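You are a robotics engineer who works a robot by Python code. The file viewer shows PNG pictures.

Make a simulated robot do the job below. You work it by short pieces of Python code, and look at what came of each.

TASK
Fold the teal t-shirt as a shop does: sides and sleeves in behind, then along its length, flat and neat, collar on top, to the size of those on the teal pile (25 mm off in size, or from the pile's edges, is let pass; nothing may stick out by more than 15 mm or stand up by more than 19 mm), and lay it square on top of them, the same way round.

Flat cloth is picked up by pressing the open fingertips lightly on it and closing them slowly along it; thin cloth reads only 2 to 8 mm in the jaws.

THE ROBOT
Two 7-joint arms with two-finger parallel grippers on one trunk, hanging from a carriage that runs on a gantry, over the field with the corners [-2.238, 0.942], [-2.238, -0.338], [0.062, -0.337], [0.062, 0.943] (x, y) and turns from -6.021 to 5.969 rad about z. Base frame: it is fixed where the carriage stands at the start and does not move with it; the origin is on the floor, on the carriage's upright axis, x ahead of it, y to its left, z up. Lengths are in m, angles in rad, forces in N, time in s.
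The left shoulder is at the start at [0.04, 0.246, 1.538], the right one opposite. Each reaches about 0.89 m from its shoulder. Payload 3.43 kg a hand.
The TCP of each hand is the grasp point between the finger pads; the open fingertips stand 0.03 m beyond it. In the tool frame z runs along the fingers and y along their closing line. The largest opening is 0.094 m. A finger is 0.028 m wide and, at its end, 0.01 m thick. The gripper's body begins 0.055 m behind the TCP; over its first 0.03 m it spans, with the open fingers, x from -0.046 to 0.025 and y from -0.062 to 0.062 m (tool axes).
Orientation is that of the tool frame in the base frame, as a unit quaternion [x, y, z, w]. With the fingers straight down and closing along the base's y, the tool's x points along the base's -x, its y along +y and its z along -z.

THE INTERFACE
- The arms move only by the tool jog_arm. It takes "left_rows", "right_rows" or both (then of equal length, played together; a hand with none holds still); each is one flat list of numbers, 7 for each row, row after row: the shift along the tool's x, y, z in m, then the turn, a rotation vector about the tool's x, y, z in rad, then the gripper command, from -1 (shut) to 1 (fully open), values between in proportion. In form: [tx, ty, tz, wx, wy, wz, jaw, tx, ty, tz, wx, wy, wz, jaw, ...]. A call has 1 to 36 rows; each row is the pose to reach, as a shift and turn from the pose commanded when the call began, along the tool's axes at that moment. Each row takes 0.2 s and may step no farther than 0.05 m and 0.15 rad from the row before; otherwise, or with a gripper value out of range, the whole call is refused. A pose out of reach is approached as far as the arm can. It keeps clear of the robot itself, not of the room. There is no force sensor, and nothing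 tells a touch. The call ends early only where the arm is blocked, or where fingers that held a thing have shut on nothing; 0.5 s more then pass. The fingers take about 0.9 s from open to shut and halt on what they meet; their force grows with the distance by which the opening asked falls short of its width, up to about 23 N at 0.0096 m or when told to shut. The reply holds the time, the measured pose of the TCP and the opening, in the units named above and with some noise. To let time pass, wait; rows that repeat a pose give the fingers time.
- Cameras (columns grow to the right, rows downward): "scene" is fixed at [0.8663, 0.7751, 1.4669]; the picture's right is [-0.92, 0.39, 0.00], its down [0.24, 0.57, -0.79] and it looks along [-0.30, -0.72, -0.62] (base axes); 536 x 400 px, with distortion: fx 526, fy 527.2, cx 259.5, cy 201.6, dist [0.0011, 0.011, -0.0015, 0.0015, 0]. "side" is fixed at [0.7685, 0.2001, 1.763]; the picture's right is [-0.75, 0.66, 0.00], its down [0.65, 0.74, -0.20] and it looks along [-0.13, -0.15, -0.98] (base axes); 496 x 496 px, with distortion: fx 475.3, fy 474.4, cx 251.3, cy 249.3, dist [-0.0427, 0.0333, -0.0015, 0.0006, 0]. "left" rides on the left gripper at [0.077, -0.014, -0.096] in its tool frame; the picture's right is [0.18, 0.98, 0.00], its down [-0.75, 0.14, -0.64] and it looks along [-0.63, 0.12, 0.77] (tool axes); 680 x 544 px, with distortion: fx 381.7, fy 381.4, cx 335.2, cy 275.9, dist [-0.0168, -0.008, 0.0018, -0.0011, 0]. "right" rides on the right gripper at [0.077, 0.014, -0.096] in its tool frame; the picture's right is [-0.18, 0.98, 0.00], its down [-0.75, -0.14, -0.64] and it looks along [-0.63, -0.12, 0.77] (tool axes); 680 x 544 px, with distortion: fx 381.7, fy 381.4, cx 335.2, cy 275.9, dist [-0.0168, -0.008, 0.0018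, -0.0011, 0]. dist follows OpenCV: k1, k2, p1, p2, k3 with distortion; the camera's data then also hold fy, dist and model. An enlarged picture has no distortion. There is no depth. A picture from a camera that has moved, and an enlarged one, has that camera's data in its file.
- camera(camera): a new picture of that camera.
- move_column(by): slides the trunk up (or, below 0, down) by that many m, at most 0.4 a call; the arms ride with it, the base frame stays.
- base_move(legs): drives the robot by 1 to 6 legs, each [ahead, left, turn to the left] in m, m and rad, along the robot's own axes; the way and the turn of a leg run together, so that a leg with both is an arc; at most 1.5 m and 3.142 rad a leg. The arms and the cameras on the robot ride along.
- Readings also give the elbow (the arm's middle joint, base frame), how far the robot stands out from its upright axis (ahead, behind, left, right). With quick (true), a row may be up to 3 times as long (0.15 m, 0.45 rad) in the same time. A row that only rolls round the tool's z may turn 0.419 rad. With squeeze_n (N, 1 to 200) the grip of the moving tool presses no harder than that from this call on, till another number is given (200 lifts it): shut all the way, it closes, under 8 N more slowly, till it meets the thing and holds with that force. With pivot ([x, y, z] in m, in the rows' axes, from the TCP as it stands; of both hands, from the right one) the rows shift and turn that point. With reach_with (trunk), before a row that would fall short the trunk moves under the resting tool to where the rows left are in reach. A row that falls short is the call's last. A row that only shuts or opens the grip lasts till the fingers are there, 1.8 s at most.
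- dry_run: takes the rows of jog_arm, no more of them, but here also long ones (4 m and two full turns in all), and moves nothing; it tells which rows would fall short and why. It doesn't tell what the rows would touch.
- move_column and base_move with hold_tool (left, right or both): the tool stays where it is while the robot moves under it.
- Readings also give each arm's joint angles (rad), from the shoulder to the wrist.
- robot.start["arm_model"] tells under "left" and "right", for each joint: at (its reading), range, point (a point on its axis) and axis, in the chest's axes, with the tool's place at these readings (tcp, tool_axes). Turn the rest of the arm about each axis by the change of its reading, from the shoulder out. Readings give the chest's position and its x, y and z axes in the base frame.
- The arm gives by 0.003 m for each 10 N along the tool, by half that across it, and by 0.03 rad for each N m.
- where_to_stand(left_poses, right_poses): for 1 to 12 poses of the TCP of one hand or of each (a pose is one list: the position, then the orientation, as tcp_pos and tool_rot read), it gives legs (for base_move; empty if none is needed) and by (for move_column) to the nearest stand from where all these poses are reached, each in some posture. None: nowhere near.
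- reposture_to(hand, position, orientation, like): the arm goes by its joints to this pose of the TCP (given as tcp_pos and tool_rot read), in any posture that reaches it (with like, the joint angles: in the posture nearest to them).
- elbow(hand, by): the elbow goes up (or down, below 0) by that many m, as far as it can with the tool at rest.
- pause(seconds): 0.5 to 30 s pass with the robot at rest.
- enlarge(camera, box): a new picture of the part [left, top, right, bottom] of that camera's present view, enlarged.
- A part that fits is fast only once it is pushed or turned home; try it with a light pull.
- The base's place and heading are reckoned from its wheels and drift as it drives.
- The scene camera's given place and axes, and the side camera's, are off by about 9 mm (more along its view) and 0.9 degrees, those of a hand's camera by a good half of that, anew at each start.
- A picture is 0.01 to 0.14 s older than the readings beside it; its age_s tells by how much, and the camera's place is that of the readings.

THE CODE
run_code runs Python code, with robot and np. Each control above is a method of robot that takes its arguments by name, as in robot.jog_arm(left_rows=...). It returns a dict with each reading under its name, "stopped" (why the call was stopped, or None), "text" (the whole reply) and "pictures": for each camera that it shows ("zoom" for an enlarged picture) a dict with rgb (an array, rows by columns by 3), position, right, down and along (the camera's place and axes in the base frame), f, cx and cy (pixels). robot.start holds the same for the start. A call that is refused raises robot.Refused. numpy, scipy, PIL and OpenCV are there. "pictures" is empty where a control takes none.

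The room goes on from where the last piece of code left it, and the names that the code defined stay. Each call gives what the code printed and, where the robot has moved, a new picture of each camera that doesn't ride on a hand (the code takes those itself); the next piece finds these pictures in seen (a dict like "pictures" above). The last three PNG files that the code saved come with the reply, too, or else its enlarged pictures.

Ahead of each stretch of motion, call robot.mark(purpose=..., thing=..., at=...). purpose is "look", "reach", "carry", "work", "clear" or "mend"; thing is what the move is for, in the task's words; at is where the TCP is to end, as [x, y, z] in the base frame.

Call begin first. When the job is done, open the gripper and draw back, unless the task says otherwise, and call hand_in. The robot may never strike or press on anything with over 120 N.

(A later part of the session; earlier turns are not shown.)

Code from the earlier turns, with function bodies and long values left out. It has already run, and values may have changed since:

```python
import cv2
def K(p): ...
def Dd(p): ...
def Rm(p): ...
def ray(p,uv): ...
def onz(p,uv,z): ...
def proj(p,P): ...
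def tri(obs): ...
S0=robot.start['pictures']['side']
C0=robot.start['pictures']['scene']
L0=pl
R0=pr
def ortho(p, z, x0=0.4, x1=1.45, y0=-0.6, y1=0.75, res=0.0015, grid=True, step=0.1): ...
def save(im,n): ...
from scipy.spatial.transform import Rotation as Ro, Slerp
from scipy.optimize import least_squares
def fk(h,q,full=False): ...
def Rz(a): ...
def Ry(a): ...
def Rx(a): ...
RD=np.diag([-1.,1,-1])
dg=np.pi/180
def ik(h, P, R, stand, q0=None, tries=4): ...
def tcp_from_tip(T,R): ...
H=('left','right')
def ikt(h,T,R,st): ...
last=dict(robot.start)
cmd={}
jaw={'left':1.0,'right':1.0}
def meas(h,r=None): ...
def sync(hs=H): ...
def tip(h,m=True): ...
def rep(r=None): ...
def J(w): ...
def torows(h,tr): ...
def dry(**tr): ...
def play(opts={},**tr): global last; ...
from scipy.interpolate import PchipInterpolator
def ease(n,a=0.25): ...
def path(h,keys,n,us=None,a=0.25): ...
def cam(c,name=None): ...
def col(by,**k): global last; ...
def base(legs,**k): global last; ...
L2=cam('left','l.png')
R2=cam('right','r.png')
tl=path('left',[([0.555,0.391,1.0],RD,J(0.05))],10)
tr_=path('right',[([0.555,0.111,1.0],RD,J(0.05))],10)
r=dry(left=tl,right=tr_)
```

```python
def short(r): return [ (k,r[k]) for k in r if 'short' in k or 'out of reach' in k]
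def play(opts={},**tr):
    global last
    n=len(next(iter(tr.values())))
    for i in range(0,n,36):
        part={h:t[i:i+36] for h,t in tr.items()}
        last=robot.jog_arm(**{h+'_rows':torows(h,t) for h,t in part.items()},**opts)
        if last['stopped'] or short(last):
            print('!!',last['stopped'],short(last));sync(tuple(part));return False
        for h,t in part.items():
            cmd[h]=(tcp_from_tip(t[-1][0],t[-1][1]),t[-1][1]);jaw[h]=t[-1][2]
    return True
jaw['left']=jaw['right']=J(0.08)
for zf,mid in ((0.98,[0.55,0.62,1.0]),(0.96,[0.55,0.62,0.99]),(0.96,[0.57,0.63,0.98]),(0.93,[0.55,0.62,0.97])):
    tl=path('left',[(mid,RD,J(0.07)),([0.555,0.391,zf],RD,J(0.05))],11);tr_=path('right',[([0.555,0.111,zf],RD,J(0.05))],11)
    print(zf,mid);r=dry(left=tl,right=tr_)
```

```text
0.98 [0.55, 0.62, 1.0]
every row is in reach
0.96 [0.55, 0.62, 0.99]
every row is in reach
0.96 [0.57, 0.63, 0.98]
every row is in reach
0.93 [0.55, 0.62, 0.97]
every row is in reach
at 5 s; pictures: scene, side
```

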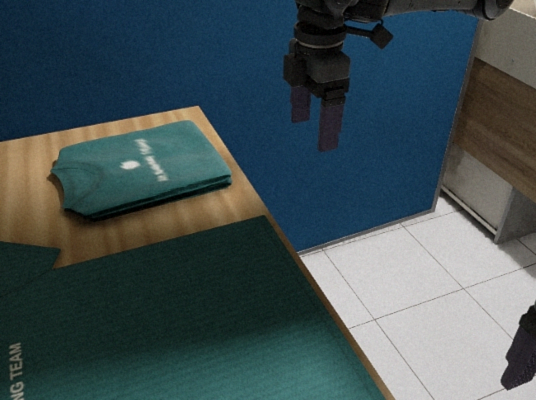

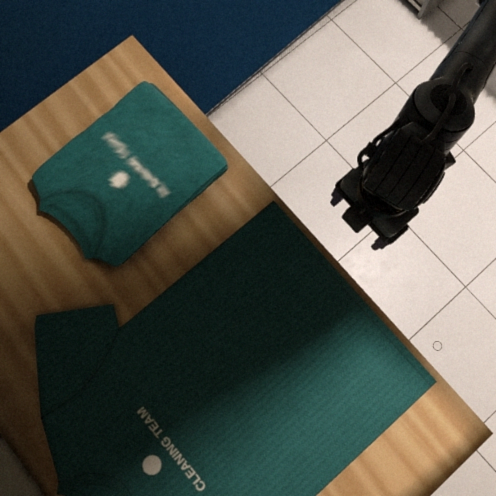

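```python
def curstand(): 
    c=last['chest position'];return (c[0],c[1],last['robot x, y, heading'][2],c[2])
def emul(st,keys):
    cs=curstand();Rr=Rz(cs[2]-st[2]);out=[]
    for k in keys:
        T=Rr@(np.array(k[0])-[st[0],st[1],st[3]])+[cs[0],cs[1],cs[3]]
        out.append((T,Rr@k[1],1.0))
    return out
def dq(**tr):
    r=robot.dry_run(**{h+'_rows':torows(h,t) for h,t in tr.items()});return r['text']
s1=(0.056,0.291,0,1.34)
pre=emul(s1,[([0.55,0.62,0.80],RD),([0.555,0.391,0.775],RD),([0.45,0.42,0.77],RD),([0.29,0.46,0.68],RD)])
print(dq(left=pre))
preR=emul(s1,[([0.555,0.111,0.775],RD),([0.45,0.14,0.77],RD),([0.29,0.18,0.68],RD)])
print(dq(right=preR))
for z in (0.70,0.66,0.62):
  for hd,zc in ((45,1.17),(45,1.22),(40,1.2)):
    k=emul(s1,[([0.55,0.62,0.80],RD),([0.555,0.391,0.775],RD),([0.45,0.42,0.77],RD),([0.31,0.46,z],RD)])
    k+=emul((0.056,0.291,hd*dg,1.34),[([0.31,0.46,z],RD)])+emul((0.056,0.291,hd*dg,zc),[([0.31,0.46,z],RD)])
    print(z,hd,zc,dq(left=k))
for hd,zc in ((45,1.17),(45,1.22),(40,1.2)):
  for tl in (20,28):
    R=Ry(-tl*dg)@RD
    k=preR+emul(s1,[([0.40,0.15,0.84],Ry(-30*dg)@RD)])+emul((0.056,0.291,hd*dg,zc),[([0.75,0.3,0.84],R),([0.915,0.46,0.80],R),([0.915,0.46,0.775],R)])
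    print(hd,zc,tl,dq(right=k))
```

```text
every row is in reach
every row is in reach
0.7 45 1.17 left hand would fall short: row 5, 6 (row 5: the arm would meet the robot's body; short by 0.039 m and 0.122 rad; another posture of the arm reaches the last pose; with reach_with the robot looks for a place from which the rows are in reach)
0.7 45 1.22 left hand would fall short: row 5 (row 5: the arm would meet the robot's body; short by 0.039 m and 0.122 rad; another posture of the arm reaches the last pose; with reach_with the robot looks for a place from which the rows are in reach)
0.7 40 1.2 left hand would fall short: row 5 (row 5: the arm would meet the robot's body; short by 0.01 m and 0.035 rad; another posture of the arm reaches the last pose; with reach_with the robot looks for a place from which the rows are in reach)
0.66 45 1.17 left hand would fall short: row 5 (row 5: the arm would meet the robot's body; short by 0.039 m and 0.122 rad; another posture of the arm reaches the last pose; with reach_with the robot looks for a place from which the rows are in reach)
0.66 45 1.22 left hand would fall short: row 5 (row 5: the arm would meet the robot's body; short by 0.039 m and 0.122 rad; another posture of the arm reaches the last pose; with reach_with the robot looks for a place from which the rows are in reach)
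0.66 40 1.2 left hand would fall short: row 5 (row 5: the arm would meet the robot's body; short by 0.011 m and 0.035 rad; another posture of the arm reaches the last pose; with reach_with the robot looks for a place from which the rows are in reach)
0.62 45 1.17 left hand would fall short: row 5 (row 5: the arm would meet the robot's body; short by 0.039 m and 0.122 rad; another posture of the arm reaches the last pose; with reach_with the robot looks for a place from which the rows are in reach)
0.62 45 1.22 left hand would fall short: row 5 (row 5: the arm would meet the robot's body; short by 0.039 m and 0.122 rad; another posture of the arm reaches the last pose; with reach_with the robot looks for a place from which the rows are in reach)
0.62 40 1.2 left hand would fall short: row 5 (row 5: the arm would meet the robot's body; short by 0.009 m and 0.035 rad; another posture of the arm reaches the last pose; with reach_with the robot looks for a place from which the rows are in reach)
45 1.17 20 every row is in reach
45 1.17 28 every row is in reach
45 1.22 20 every row is in reach
45 1.22 28 every row is in reach
40 1.2 20 right hand would fall short: row 6, 7 (row 6: the arm is stretched; short by 0.006 m and 0.0 rad; the last pose is in reach with the trunk moved by -0.05 m; with reach_with the robot looks for a place from which the rows are in reach)
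40 1.2 28 every row is in reach
at 5 s; pictures: scene, side
```

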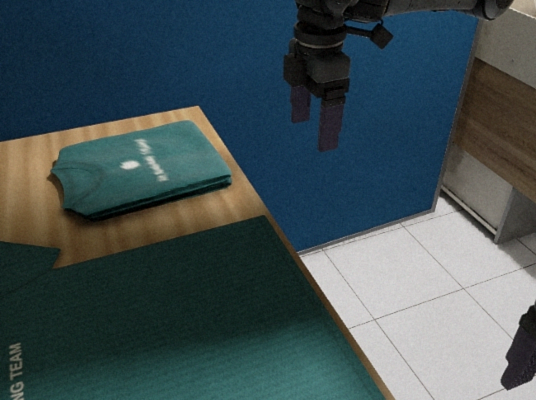

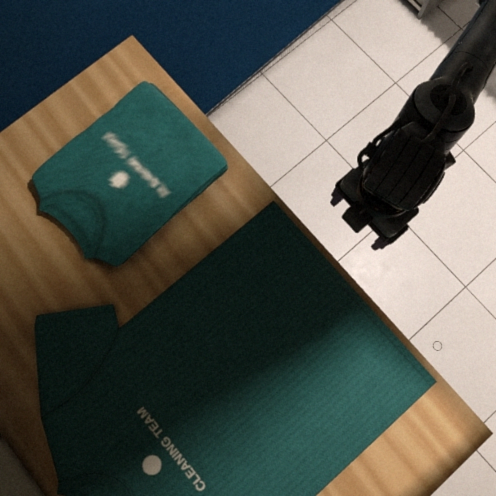

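```python
L2a,R2a=L2,R2
robot.mark(purpose='reach',thing='hem of the teal t-shirt',at=[0.555,0.391,0.84])
play(left=path('left',[([0.55,0.62,1.0],RD,J(0.07)),([0.555,0.391,0.98],RD,J(0.05))],11),right=path('right',[([0.555,0.111,0.98],RD,J(0.05))],11));rep();sync()
L3=cam('left');R3=cam('right')
col(-0.16);rep()
L4=cam('left','l.png');R4=cam('right','r.png')
save(np.hstack([L3['rgb'],R3['rgb']]),'lr3.png')
```

```text
t 7.7 stopped None base [0.0546, 0.2901, 0.003] chest [0.0556, 0.2912, 1.5381] out [0.55, 0.09, 0.31, 0.3]
  left tip [0.5538 0.3893 0.9806] err [-1.1 -1.6  0.6] rot err [-0.002  0.004 -0.002] w 0.049 q [0.332, -0.155, -0.415, 1.203, 0.962, -1.571, -0.522] el [0.231, 0.472, 1.233]
  right tip [0.5554 0.1109 0.9799] err [ 0.3  0.  -0.1] rot err [-0.004 -0.002 -0.004] w 0.05 q [0.209, -0.028, -0.133, 1.408, -0.052, -1.618, 0.192] el [0.197, 0.059, 1.214]
col None
t 10.3 stopped None base [0.0546, 0.2901, 0.003] chest [0.0558, 0.2912, 1.3786] out [0.55, 0.09, 0.31, 0.3]
  left tip [0.5546 0.39   0.8216] err [0. 0. 0.] rot err [0. 0. 0.] w 0.049 q [0.332, -0.154, -0.415, 1.204, 0.949, -1.574, -0.511] el [0.231, 0.473, 1.073]
  right tip [0.5552 0.1105 0.821 ] err [0. 0. 0.] rot err [0. 0. 0.] w 0.05 q [0.209, -0.028, -0.133, 1.41, -0.049, -1.62, 0.188] el [0.196, 0.058, 1.054]
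at 10 s; pictures: scene, side, l.png, r.png, lr3.png
```

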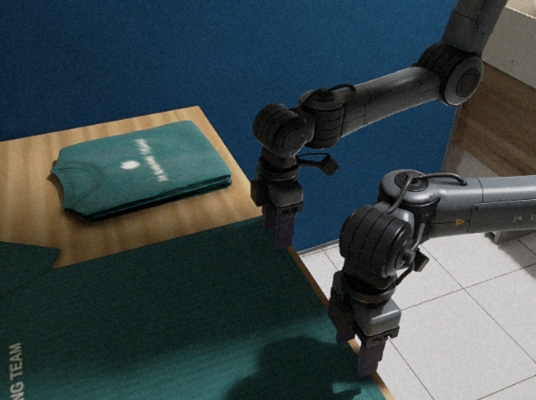

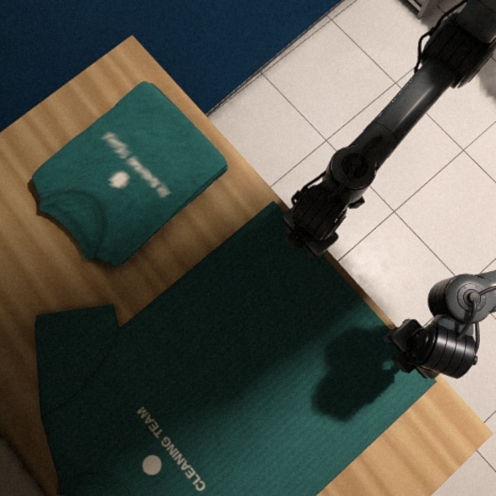

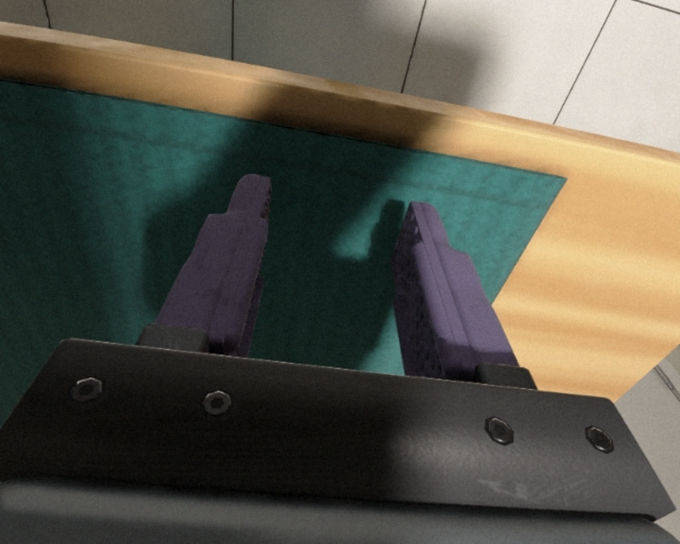

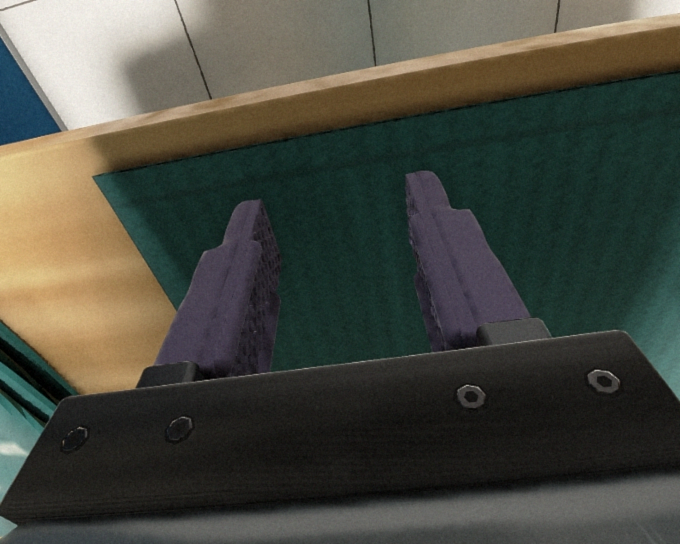

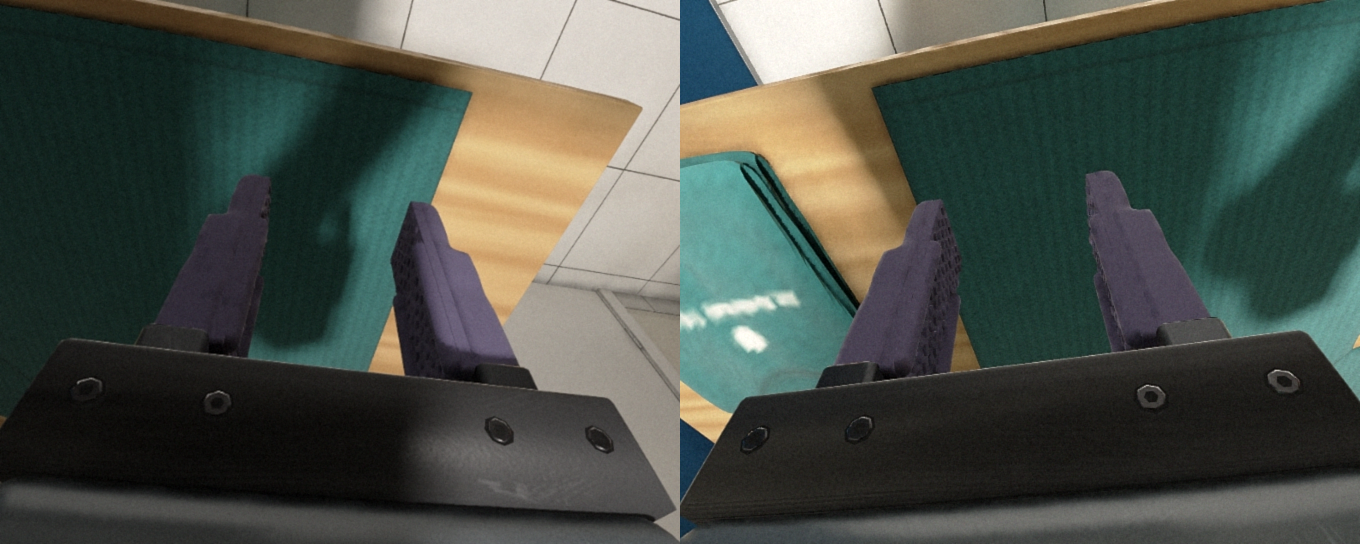

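```python
def crop(p,uv,r=14,s=8):
    u,v=int(round(uv[0])),int(round(uv[1]));im=np.pad(p['rgb'],((r,r),(r,r),(0,0)),mode='edge')[v:v+2*r+1,u:u+2*r+1]
    im=np.clip(255*(im/255.)**0.65,0,255).astype(np.uint8)
    im=cv2.resize(im,None,fx=s,fy=s,interpolation=cv2.INTER_CUBIC)
    c=(int((uv[0]-u+r+0.5)*s),int((uv[1]-v+r+0.5)*s));cv2.circle(im,c,3,(255,0,0),-1);return im
OBS=[('hR','side',S0,(274,201),0),('hR','scene',C0,(264,214.5),0),('hR','right',R0,(444.5,136),0),('hR','right',R2a,(176.5,116),1),('hR','right',R3,(192,87),1),('hR','right',R4,(93,177),1),
('hL','side',S0,(436,381.5),0),('hL','left',L0,(370,132.5),0),('hL','left',L2a,(163,25),1),('hL','left',L3,(471.5,92.5),1),('hL','left',L4,(566.5,178),1),
('tL','side',S0,(493,433),0),('tL','left',L0,(507.5,142),0),('tL','left',L2a,(331.5,37),1),('tL','left',L3,(642.5,108),1),
('tR','side',S0,(132,35.5),0),('tR','scene',C0,(198,106),0),('tR','right',R0,(4.5,206),0),
('ua','side',S0,(113.5,304.5),0),('ua','scene',C0,(60,249),0),('pit','side',S0,(119,327.5),0),('pit','scene',C0,(53,268),0)]
ims=[crop(o[2],o[3]) for o in OBS]+[crop(L0,(205,167)),crop(L0,(470,212))]
save(np.vstack([np.hstack(ims[i:i+6]) for i in range(0,24,6)]),'c.png')
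```

```text
at 10 s; pictures: c.png
```

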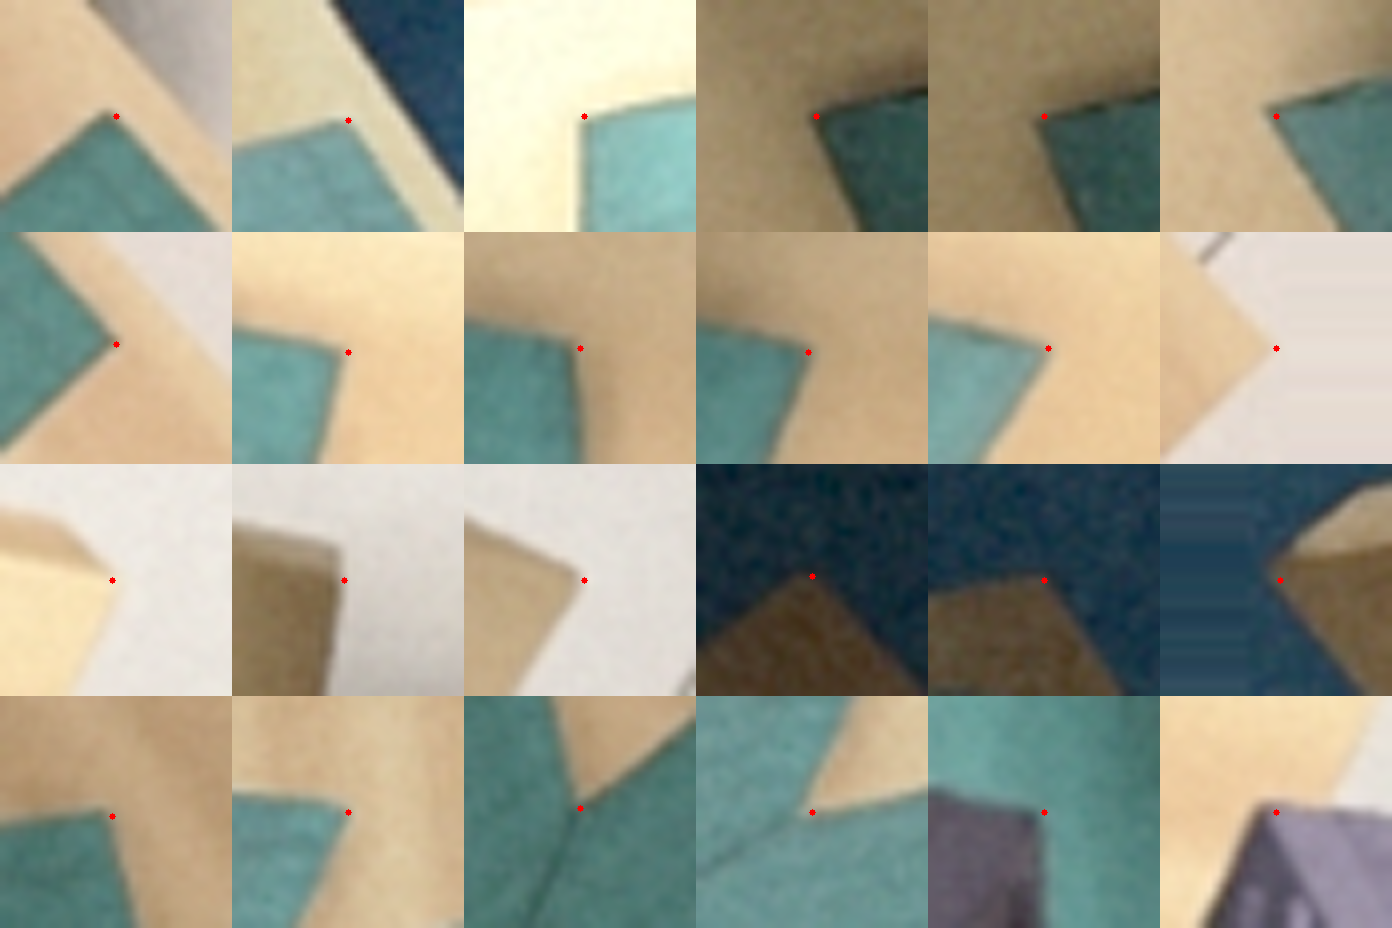

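```python
OBS=[('hR','side',S0,(273.2,200.2),0),('hR','scene',C0,(263.5,214.2),0),('hR','right',R0,(444.2,136.2),0),('hR','right',R2a,(176.0,115.8),1),('hR','right',R3,(190.8,87.3),1),('hR','right',R4,(91.7,176),1),
('hL','side',S0,(436,381.3),0),('hL','left',L0,(369.5,132),0),('hL','left',L2a,(162.2,24.3),1),('hL','left',L3,(471.7,91.8),1),('hL','left',L4,(567,177.6),1),
('tL','side',S0,(492.7,432.8),0),('tL','left',L0,(508.2,141.5),0),('tL','left',L2a,(331.3,35.8),1),('tL','left',L3,(642.5,107.2),1),
('tR','side',S0,(132,34.7),0),('tR','scene',C0,(197.8,105.2),0),('tR','right',R0,(3.0,204),0),
('ua','side',S0,(113.0,303.5),0),('ua','scene',C0,(60,248),0),('pit','side',S0,(119,327.5),0),('pit','scene',C0,(52,268.5),0)]
CN=['side','scene','left','right'];PN=['hR','hL','tL','tR','ua','pit']
def corr(p,d):
    q=dict(p);R=Rm(p);q['position']=np.array(p['position'])+R.T@d[:3];R2=Ro.from_rotvec(d[3:]).as_matrix()@R
    q['right'],q['down'],q['along']=R2;return q
def toolcam(h):
    sg=1 if h=='left' else -1
    p=dict(L0 if h=='left' else R0);P,R=meas(h,robot.start)
    for k in('right','down','along'):p[k]=R.T@p[k]
    p['position']=R.T@(p['position']-P);return p
FT=[('left',-0.047,(205,167)),('left',0.047,(468.5,211)),('left',-0.0248,(269.5,177)),('left',0.0248,(410.5,202.5)),
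    ('right',-0.047,(203,209.5)),('right',0.047,(470,163.5)),('right',-0.025,(260.5,199)),('right',0.025,(406,173))]
def res(x,show=False):
    d=x[:24].reshape(4,6);xy=x[24:36].reshape(6,2);zt=x[36];b=x[37:40];fx=x[40];o=[]
    for n,c,p,uv,ph in OBS:
        X=np.r_[xy[PN.index(n)],zt+(0 if n[0]=='t' else 0.0015)]
        if ph==0 and c in H: X=Rz(b[2])@X+[b[0],b[1],0]
        o+=list((proj(corr(p,d[CN.index(c)]),X)[0]-uv)/(1.0 if c in H else 0.6))
    for h,y,uv in FT: o+=list((proj(corr(toolcam(h),d[CN.index(h)]),[fx,y,0.0295])[0]-uv)/2.0)
    if show: print(np.round(o,1).reshape(-1,2).tolist())
    for i in range(4):
        k=1 if i<2 else 0.55;o+=list(d[i,:3]/(0.006*k))+list(d[i,3:]/(0.01*k))
    o+=list(b/[0.003,0.003,0.003])+[(fx-0.010)/0.004]
    return np.array(o)
x0=np.r_[np.zeros(24),np.array([[.53,0],[.535,.5],[.52,.65],[.51,-.52],[.93,-.05],[.95,0]]).ravel(),0.772,0,0,0,0.01]
o=least_squares(res,x0,x_scale=0.01);res(o.x,True)
cov=np.linalg.inv(o.jac.T@o.jac)
print(o.x[:24].reshape(4,6).round(4));print(dict(zip(PN,o.x[24:36].reshape(6,2).round(4).tolist())));print(o.x[36:].round(4),np.sqrt(cov[36,36]))
CAL=dict(zip(CN,o.x[:24].reshape(4,6)))
print(tri([(R3,(190.8,87.3)),(R4,(91.7,176)),(R2a,(176,115.8))]),tri([(L3,(471.7,91.8)),(L4,(567,177.6)),(L2a,(162.2,24.3))]))
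```

```text
[[-0.4, -0.1], [-0.4, 0.3], [-0.0, -0.7], [0.5, -0.4], [0.3, 0.3], [-0.3, 0.1], [0.1, 0.1], [-0.1, 0.1], [0.3, -0.6], [0.3, -0.1], [-0.4, 0.2], [0.2, -0.4], [0.2, 0.4], [-0.1, 0.1], [0.0, -0.0], [0.7, 0.3], [-0.2, -0.6], [-0.2, 0.5], [-0.9, -0.2], [0.7, 0.9], [0.4, 0.3], [-0.2, -0.6], [-0.3, 0.1], [-0.1, -0.2], [0.6, 0.5], [-0.2, -0.8], [0.2, -0.6], [-0.0, 0.2], [0.8, -0.4], [-1.1, 0.8]]
[[-0.002  -0.0034  0.002   0.0055  0.0017  0.0079]
 [-0.0001  0.0028  0.003  -0.009   0.0036  0.0087]
 [-0.0006 -0.0016  0.0038 -0.0013 -0.0003 -0.007 ]
 [-0.0018 -0.0005  0.0047 -0.0027 -0.0014  0.0016]]
{'hR': [0.5354, -0.0025], 'hL': [0.5366, 0.498], 'tL': [0.5204, 0.6436], 'tR': [0.5181, -0.5207], 'ua': [0.9341, -0.0518], 'pit': [0.954, -0.0032]}
[ 7.767e-01  7.000e-04 -5.000e-04  8.000e-04  1.480e-02] 0.0011275431419741156
(array([ 0.53401303, -0.00170708,  0.78066661]), [0.0004440221359514118, 0.00018000360629028694, 0.0006056302481035183]) (array([0.53563002, 0.49696486, 0.7829328 ]), [0.0005208430820761989, 0.0012187270926540328, 0.001589636724588277])
at 10 s; pictures: none, as the robot has not moved
```

```python
ZT=0.7767
def cc(c,name=None): return corr(cam(c,name),CAL[c])
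robot.mark(purpose='reach',thing='hem of the teal t-shirt',at=[0.557,0.389,0.806])
jaw['left']=jaw['right']=J(0.05)
play(left=path('left',[([0.557,0.389,0.782],RD,J(0.05))],5),right=path('right',[([0.557,0.107,0.782],RD,J(0.05))],5));rep()
play(left=path('left',[([0.557,0.389,0.776],RD,J(0.05))],3),right=path('right',[([0.557,0.107,0.776],RD,J(0.05))],3));rep()
a=cc('left');b=cc('right');save(np.hstack([a['rgb'],b['rgb']]),'lr.png')
```

```text
t 12.4 stopped None base [0.0546, 0.2901, 0.003] chest [0.0558, 0.2911, 1.3785] out [0.55, 0.09, 0.31, 0.3]
  left tip [0.5572 0.3882 0.783 ] err [ 0.1 -0.7  1. ] rot err [-0.004 -0.002 -0.004] w 0.049 q [0.279, -0.136, -0.316, 1.178, 0.387, -1.477, -0.047] el [0.216, 0.481, 1.065]
  right tip [0.5576 0.1074 0.7825] err [0.5 0.5 0.5] rot err [-0.004 -0.002  0.006] w 0.05 q [0.227, -0.024, -0.129, 1.281, -0.052, -1.51, 0.178] el [0.202, 0.057, 1.056]
t 13.5 stopped None base [0.0545, 0.2901, 0.003] chest [0.056, 0.2912, 1.3787] out [0.55, 0.09, 0.31, 0.3]
  left tip [0.5584 0.3876 0.7823] err [ 1.4 -1.3  6.3] rot err [-0.002  0.    -0.004] w 0.049 q [0.284, -0.14, -0.318, 1.168, 0.387, -1.473, -0.044] el [0.218, 0.481, 1.066]
  right tip [0.5589 0.1076 0.782 ] err [2.  0.5 6. ] rot err [0.002 0.002 0.006] w 0.05 q [0.232, -0.028, -0.12, 1.272, -0.056, -1.508, 0.173] el [0.204, 0.058, 1.056]
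at 14 s; pictures: scene, side, lr.png
```

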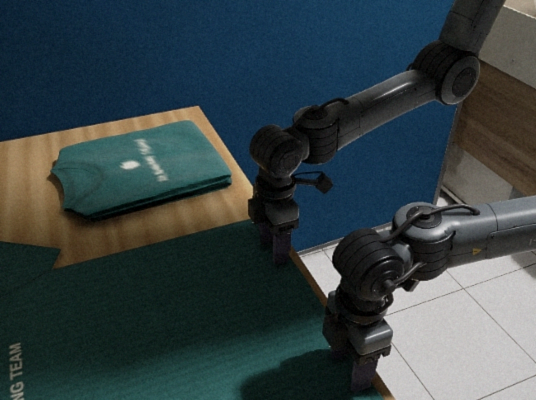

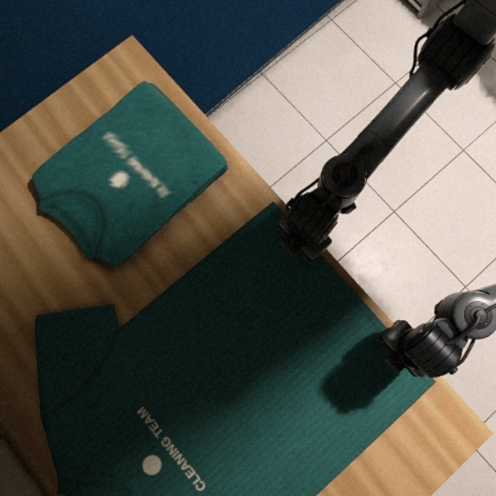

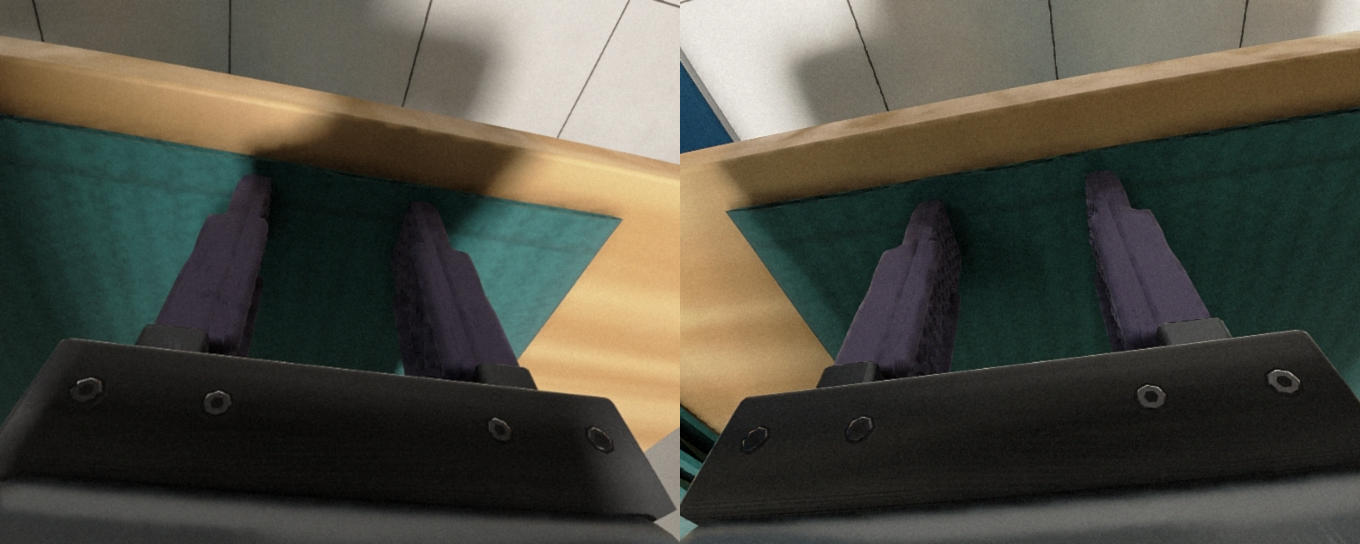

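```python
ZC=0.7825;ZT=0.779
robot.mark(purpose='work',thing='pinch the hem of the teal t-shirt',at=[0.557,0.367,0.81])
def pinch(T,R,w0,shift=(0,0,0),n=10):
    T=np.array(T,float);ws=np.linspace(w0,0,n+1)
    rows=[(T,R,J(w0))]
    for i in range(1,n+1): rows.append((T+np.array(shift)*i/n,R,J(ws[i])))
    rows+=[rows[-1]]*2
    return rows
play(left=pinch([0.557,0.389,0.7803],RD,0.05,(0,-0.022,0)),right=pinch([0.557,0.107,0.7801],RD,0.05,(0,0.022,0)));rep()
a=cc('left');b=cc('right');save(np.hstack([a['rgb'],b['rgb']]),'lr.png')
za=robot.enlarge(camera='left',box=[240,110,440,270])['pictures']['zoom'];zb=robot.enlarge(camera='right',box=[240,110,440,270])['pictures']['zoom']
save(np.clip(255*(np.hstack([za['rgb'],zb['rgb']])/255.)**0.6,0,255).astype(np.uint8),'z.png')
```

```text
t 16.7 stopped None base [0.0546, 0.2901, 0.003] chest [0.0563, 0.2911, 1.3783] out [0.55, 0.09, 0.31, 0.31]
  left tip [0.5592 0.3666 0.7828] err [ 2.  -0.2  2.5] rot err [-0.006 -0.008  0.004] w 0.0072 q [0.297, -0.162, -0.347, 1.141, 0.401, -1.457, -0.016] el [0.221, 0.472, 1.069]
  right tip [0.5592 0.1288 0.7824] err [ 2.1 -0.3  2.3] rot err [ 0.002 -0.002  0.004] w 0.0065 q [0.237, -0.04, -0.169, 1.264, -0.033, -1.504, 0.204] el [0.205, 0.064, 1.057]
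at 17 s; pictures: scene, side, lr.png, z.png
```

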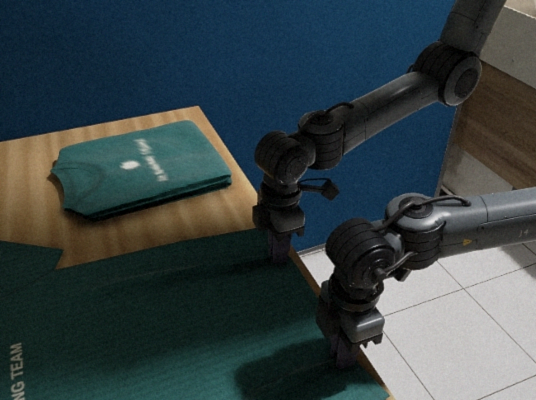

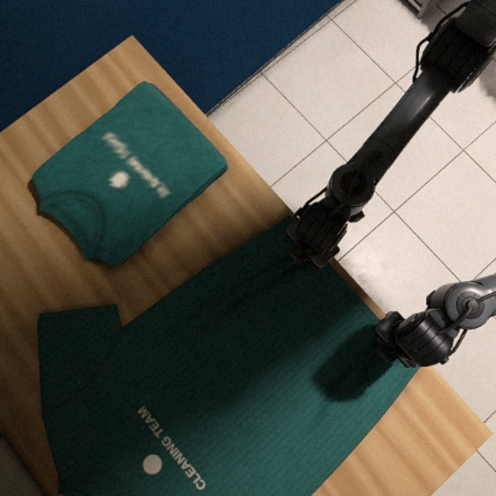

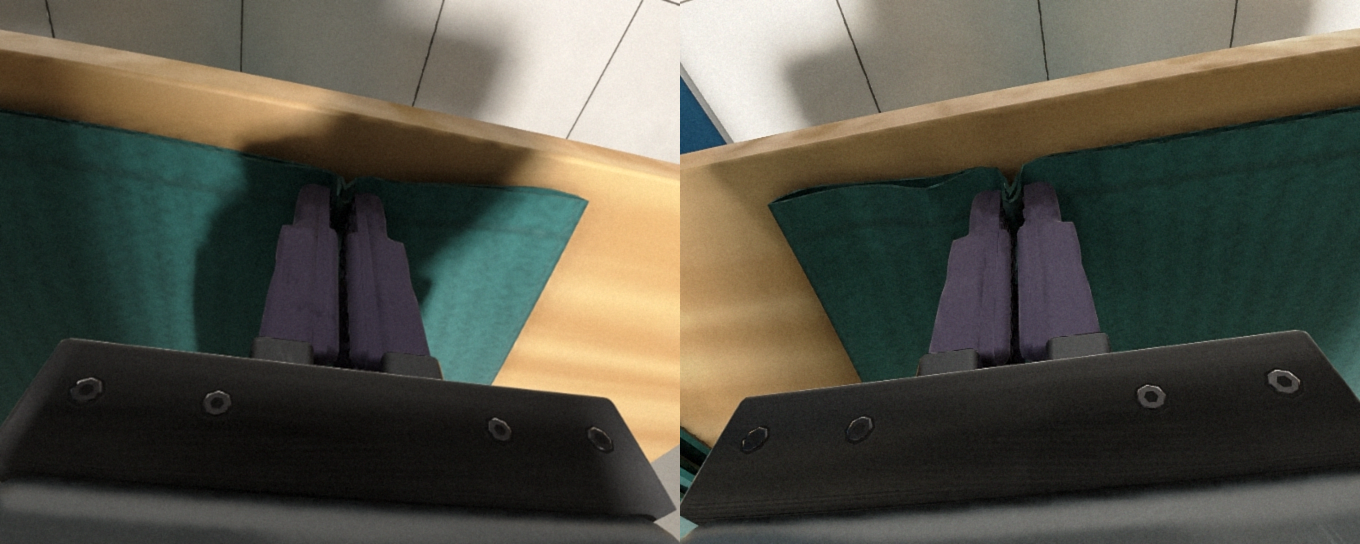

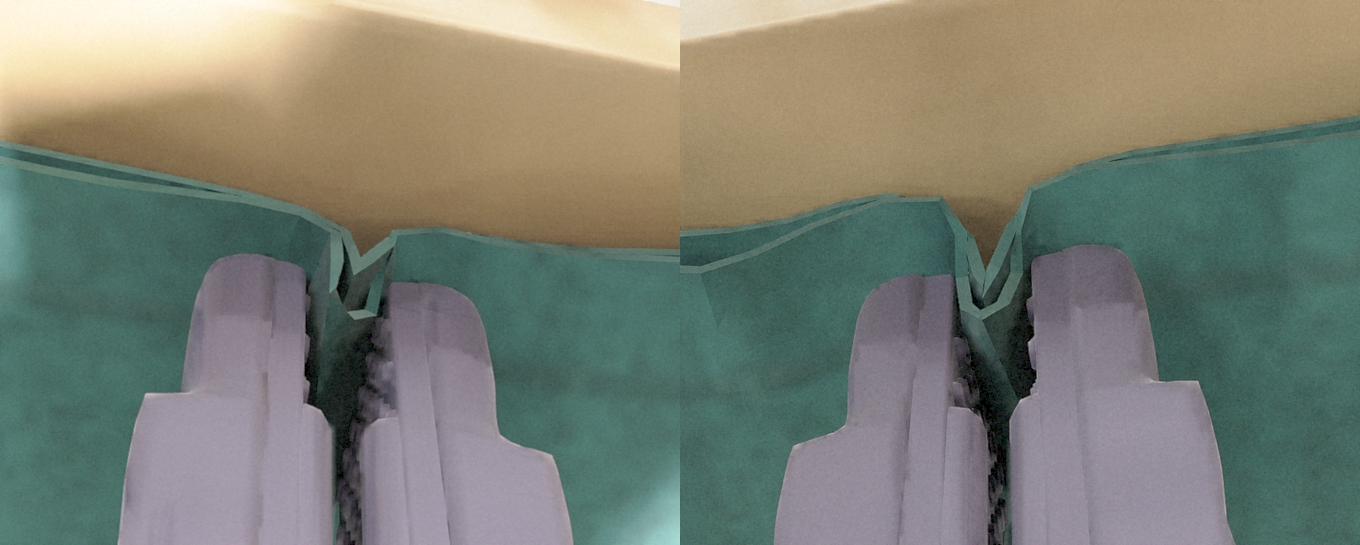

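```python
s1=curstand()
for (x,z,tl) in ((0.31,0.67,0),(0.31,0.67,15),(0.33,0.64,0),(0.33,0.64,20),(0.35,0.61,25)):
  R=Ry(-tl*dg)@RD;T=[x,0.44,z]
  for hd,zc in ((45,1.22),(42,1.19)):
    k=[([0.47,0.395,0.785],RD,-1),(T,R,-1)]
    k+=emul((s1[0],s1[1],0,zc),[(T,R)])
    for a in (15,30,hd): k+=emul((s1[0],s1[1],a*dg,zc),[(T,R)])
    print(x,z,tl,hd,zc,dq(left=k)[:140])
```

```text
0.31 0.67 0 45 1.22 every row is in reach
0.31 0.67 0 42 1.19 every row is in reach
0.31 0.67 15 45 1.22 every row is in reach
0.31 0.67 15 42 1.19 every row is in reach
0.33 0.64 0 45 1.22 every row is in reach
0.33 0.64 0 42 1.19 every row is in reach
0.33 0.64 20 45 1.22 every row is in reach
0.33 0.64 20 42 1.19 every row is in reach
0.35 0.61 25 45 1.22 every row is in reach
0.35 0.61 25 42 1.19 every row is in reach
at 17 s; pictures: scene, side
```

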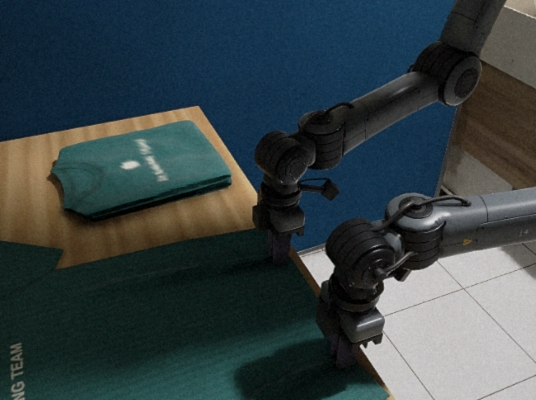

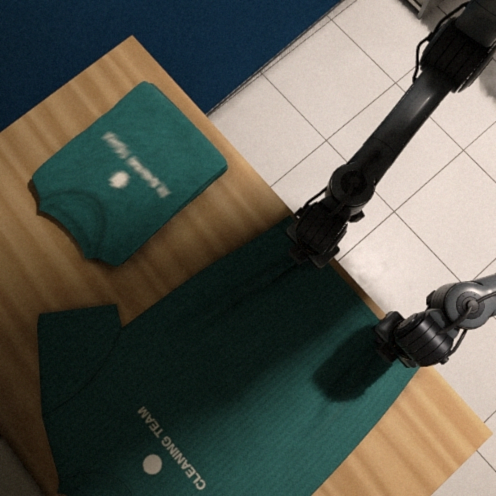

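```python
R15=Ry(-15*dg)@RD
T=[0.33,0.44,0.64];k=[([0.47,0.395,0.79],RD,-1),([0.33,0.44,0.80],R15,-1)]
for a in (0,15,30,45): k+=emul((s1[0],s1[1],a*dg,1.218),[(T,R15)])
print(dq(left=k))
robot.mark(purpose='work',thing='draw the teal t-shirt into reach',at=[0.322,0.44,0.83])
tl=path('left',[([0.535,0.374,0.790],RD,-1),([0.33,0.44,0.80],R15,-1)],16)
tr_=path('right',[([0.535,0.136,0.790],RD,-1),([0.33,0.202,0.80],R15,-1)],16)
t=dq(left=tl,right=tr_);print(t)
if t.startswith('every'):
    play(left=tl,right=tr_);rep()
    a=cc('left');b=cc('right');save(np.hstack([a['rgb'],b['rgb']]),'lr.png')
```

```text
every row is in reach
every row is in reach
t 20.5 stopped None base [0.0546, 0.2901, 0.003] chest [0.0558, 0.2913, 1.3783] out [0.3, 0.16, 0.4, 0.46]
  left tip [0.3296 0.4393 0.7986] err [-0.5 -0.6 -1.4] rot err [-0.002 -0.003 -0.002] w 0.0047 q [-0.452, 0.291, -0.604, 2.025, 0.6, -1.222, 0.063] el [-0.025, 0.618, 1.071]
  right tip [0.33   0.2009 0.7999] err [ 0.2 -1.1 -0.1] rot err [-0.     0.005  0.002] w 0.0061 q [-0.126, 0.487, -1.011, 1.976, 0.401, -1.353, 0.684] el [0.073, -0.09, 1.067]
at 21 s; pictures: scene, side, lr.png
```

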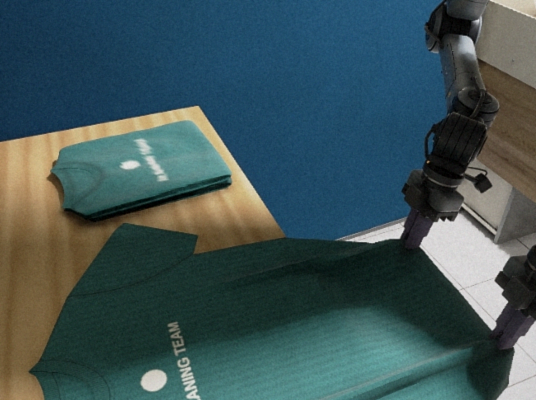

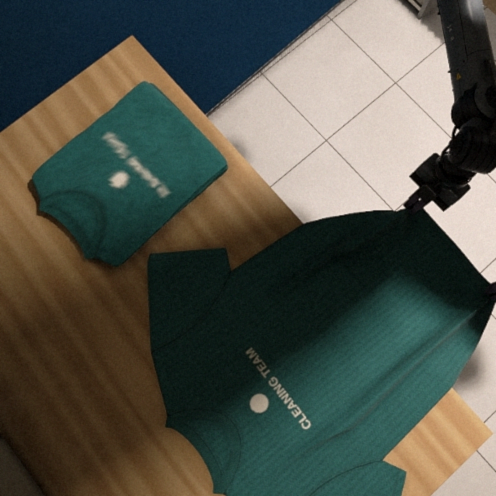

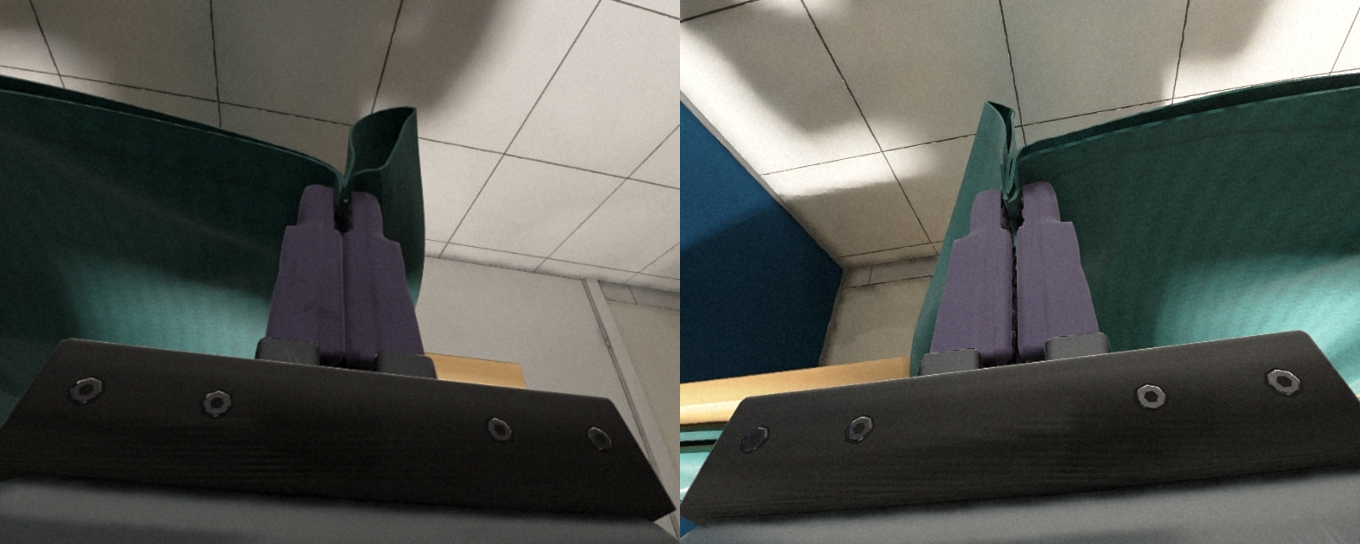

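```python
robot.mark(purpose='work',thing='draw the teal t-shirt into reach',at=[0.322,0.44,0.67])
col(-0.16);rep()
def zz(n='z.png',box=[240,90,440,250]):
    za=robot.enlarge(camera='left',box=box)['pictures']['zoom'];zb=robot.enlarge(camera='right',box=box)['pictures']['zoom']
    save(np.clip(255*(np.hstack([za['rgb'],zb['rgb']])/255.)**0.6,0,255).astype(np.uint8),n)
zz()
def br(im,g=0.65): return np.clip(255*(im/255.)**g,0,255).astype(np.uint8)
S=cc('side');save(br(ortho(S,0.781,0.45,1.15,-0.45,0.75,0.001,step=0.05)),'o1.png')
```

```text
col None
t 23.5 stopped None base [0.0546, 0.2901, 0.003] chest [0.0557, 0.2911, 1.2183] out [0.3, 0.16, 0.4, 0.46]
  left tip [0.3298 0.439  0.6389] err [0. 0. 0.] rot err [0. 0. 0.] w 0.0047 q [-0.449, 0.297, -0.607, 2.026, 0.599, -1.225, 0.072] el [-0.024, 0.619, 0.911]
  right tip [0.3295 0.2004 0.6396] err [0. 0. 0.] rot err [0. 0. 0.] w 0.0061 q [-0.119, 0.497, -1.012, 1.977, 0.361, -1.354, 0.728] el [0.075, -0.093, 0.908]
at 24 s; pictures: scene, side, z.png, o1.png
```

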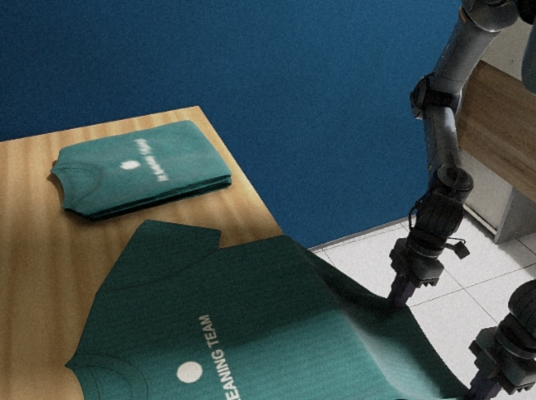

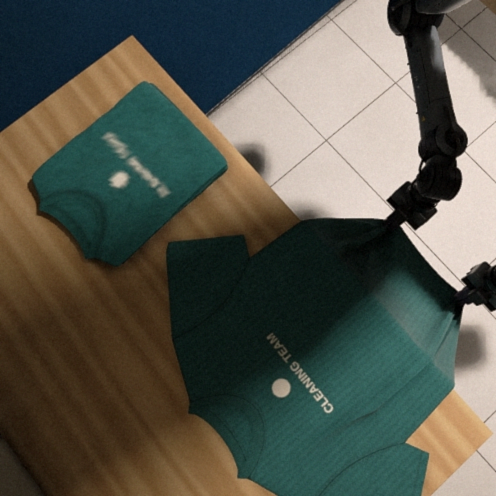

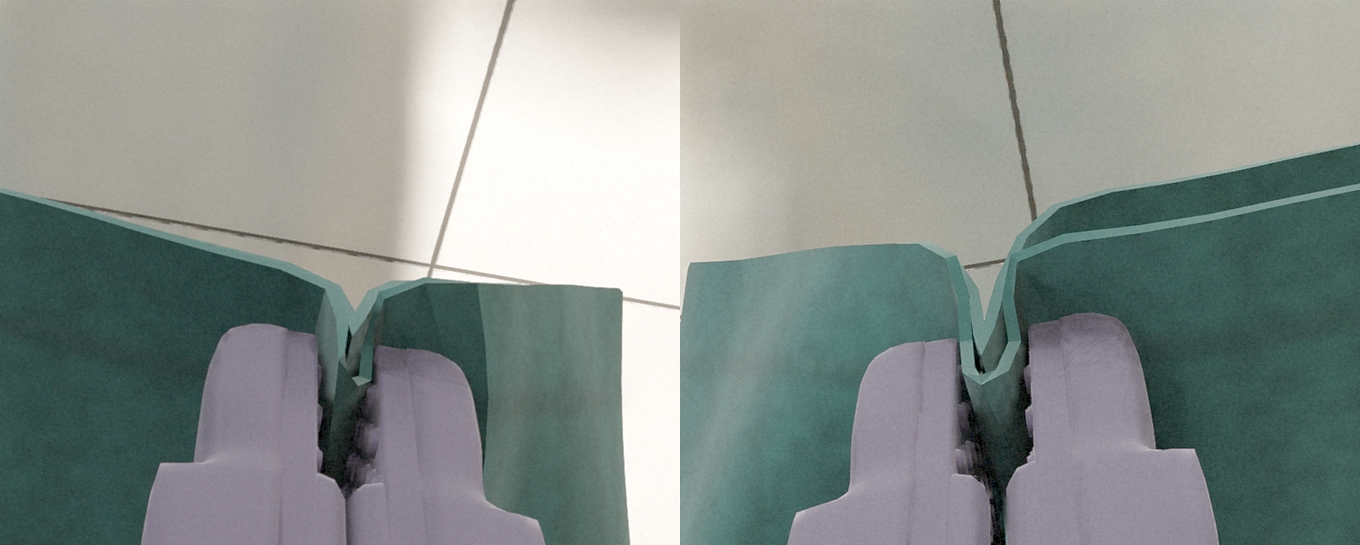

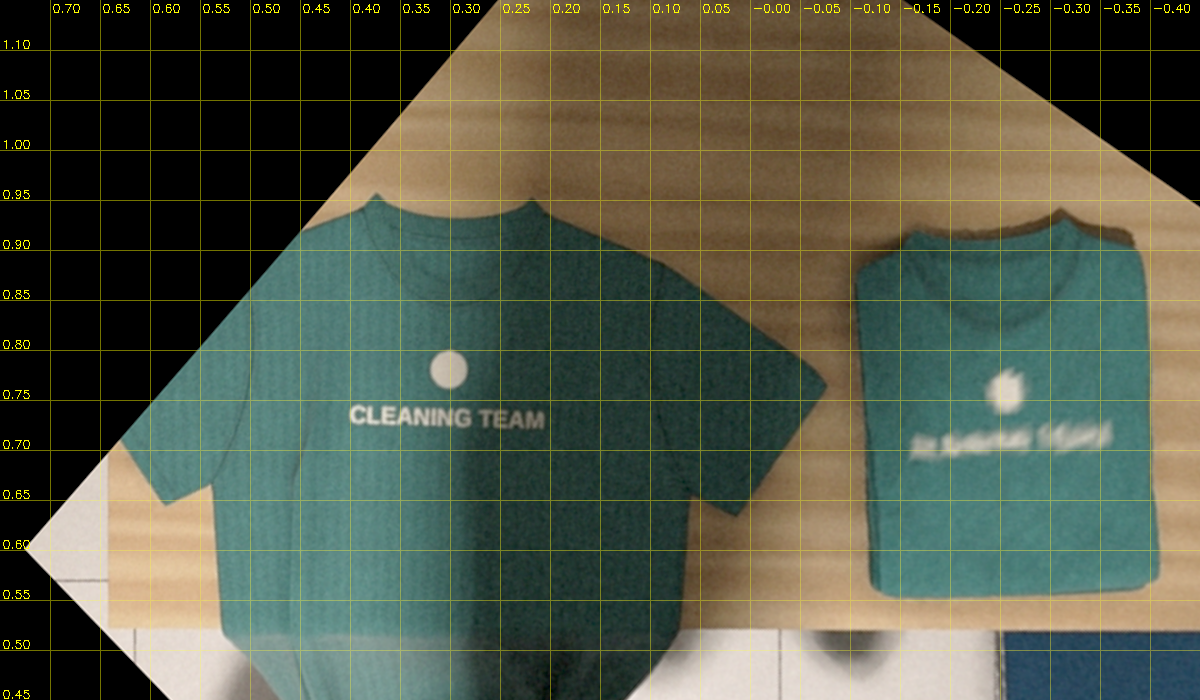

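```python
RS=Ry(-18*dg)@RD
cs=curstand();c0=np.array([cs[0],cs[1],0])
Tpre=Rz(-45*dg)@(np.array([0.77,0.42,0.89])-c0)+c0;Rpre=Rz(-45*dg)@RS
print(Tpre)
T0=tip('right',False);R0c=cmd['right'][1]
rows=[(T0,R0c,J(0.045))]
cm=dict(cmd);jaw['right']=J(0.045)
rows+=path('right',[([0.335,0.17,0.72],R15,J(0.045)),([0.42,0.06,0.86],Rz(-20*dg)@RS,J(0.045)),(Tpre,Rpre,J(0.045))],16)
k=rows+emul((cs[0],cs[1],45*dg,cs[3]),[([0.895,0.439,0.82],RS),([0.895,0.439,0.783],RS)])
t=dq(right=k);print(t)
TL=tip('left',False);RL=cmd['left'][1];k=[]
for a in (15,30,45): k+=emul((cs[0],cs[1],a*dg,cs[3]),[(TL,RL)])
t2=dq(left=k);print(t2)
if t.startswith('every') and t2.startswith('every'):
    robot.mark(purpose='reach',thing='left shoulder of the teal t-shirt',at=[0.886,0.439,0.85])
    ok=play(right=rows);rep()
```

```text
[ 0.65193244 -0.12284031  0.89      ]
every row is in reach
left hand would fall short: row 3 (row 3: the arm would meet the other arm; short by 0.037 m and 0.122 rad; the last pose is in reach with the trunk moved by -0.2 m; with reach_with the robot looks for a place from which the rows are in reach)
at 24 s; pictures: scene, side
```

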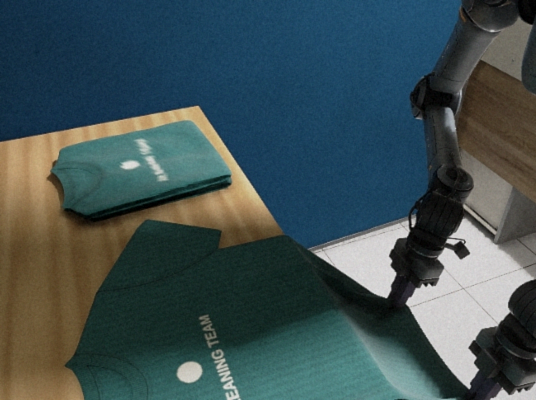

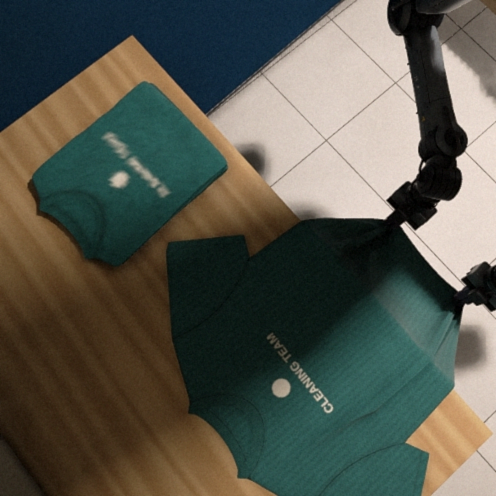

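```python
robot.mark(purpose='reach',thing='left shoulder of the teal t-shirt',at=[0.886,0.439,0.85])
ok=play(right=rows);rep()
k=[]
for a in (15,30,45): k+=emul((cs[0],cs[1],a*dg,cs[3]),[(TL,RL)])
t2=dq(left=k);print(t2)
S=cc('side');save(br(ortho(S,0.781,0.45,1.15,-0.45,0.75,0.001,step=0.05)),'o1.png')
if ok and t2.startswith('every'):
    base([[0,0,45*dg]],hold_tool='left');rep()
    b=cc('right','r.png')
```

```text
Traceback (most recent call last):
  File "code20", line 3, in <module>
    ok=play(right=rows);rep()
  File "code9", line 8, in play
    last=robot.jog_arm(**{h+'_rows':torows(h,t) for h,t in part.items()},**opts)
Refused: row 7 steps farther than a row can; nothing moved
at 24 s; pictures: scene, side
```

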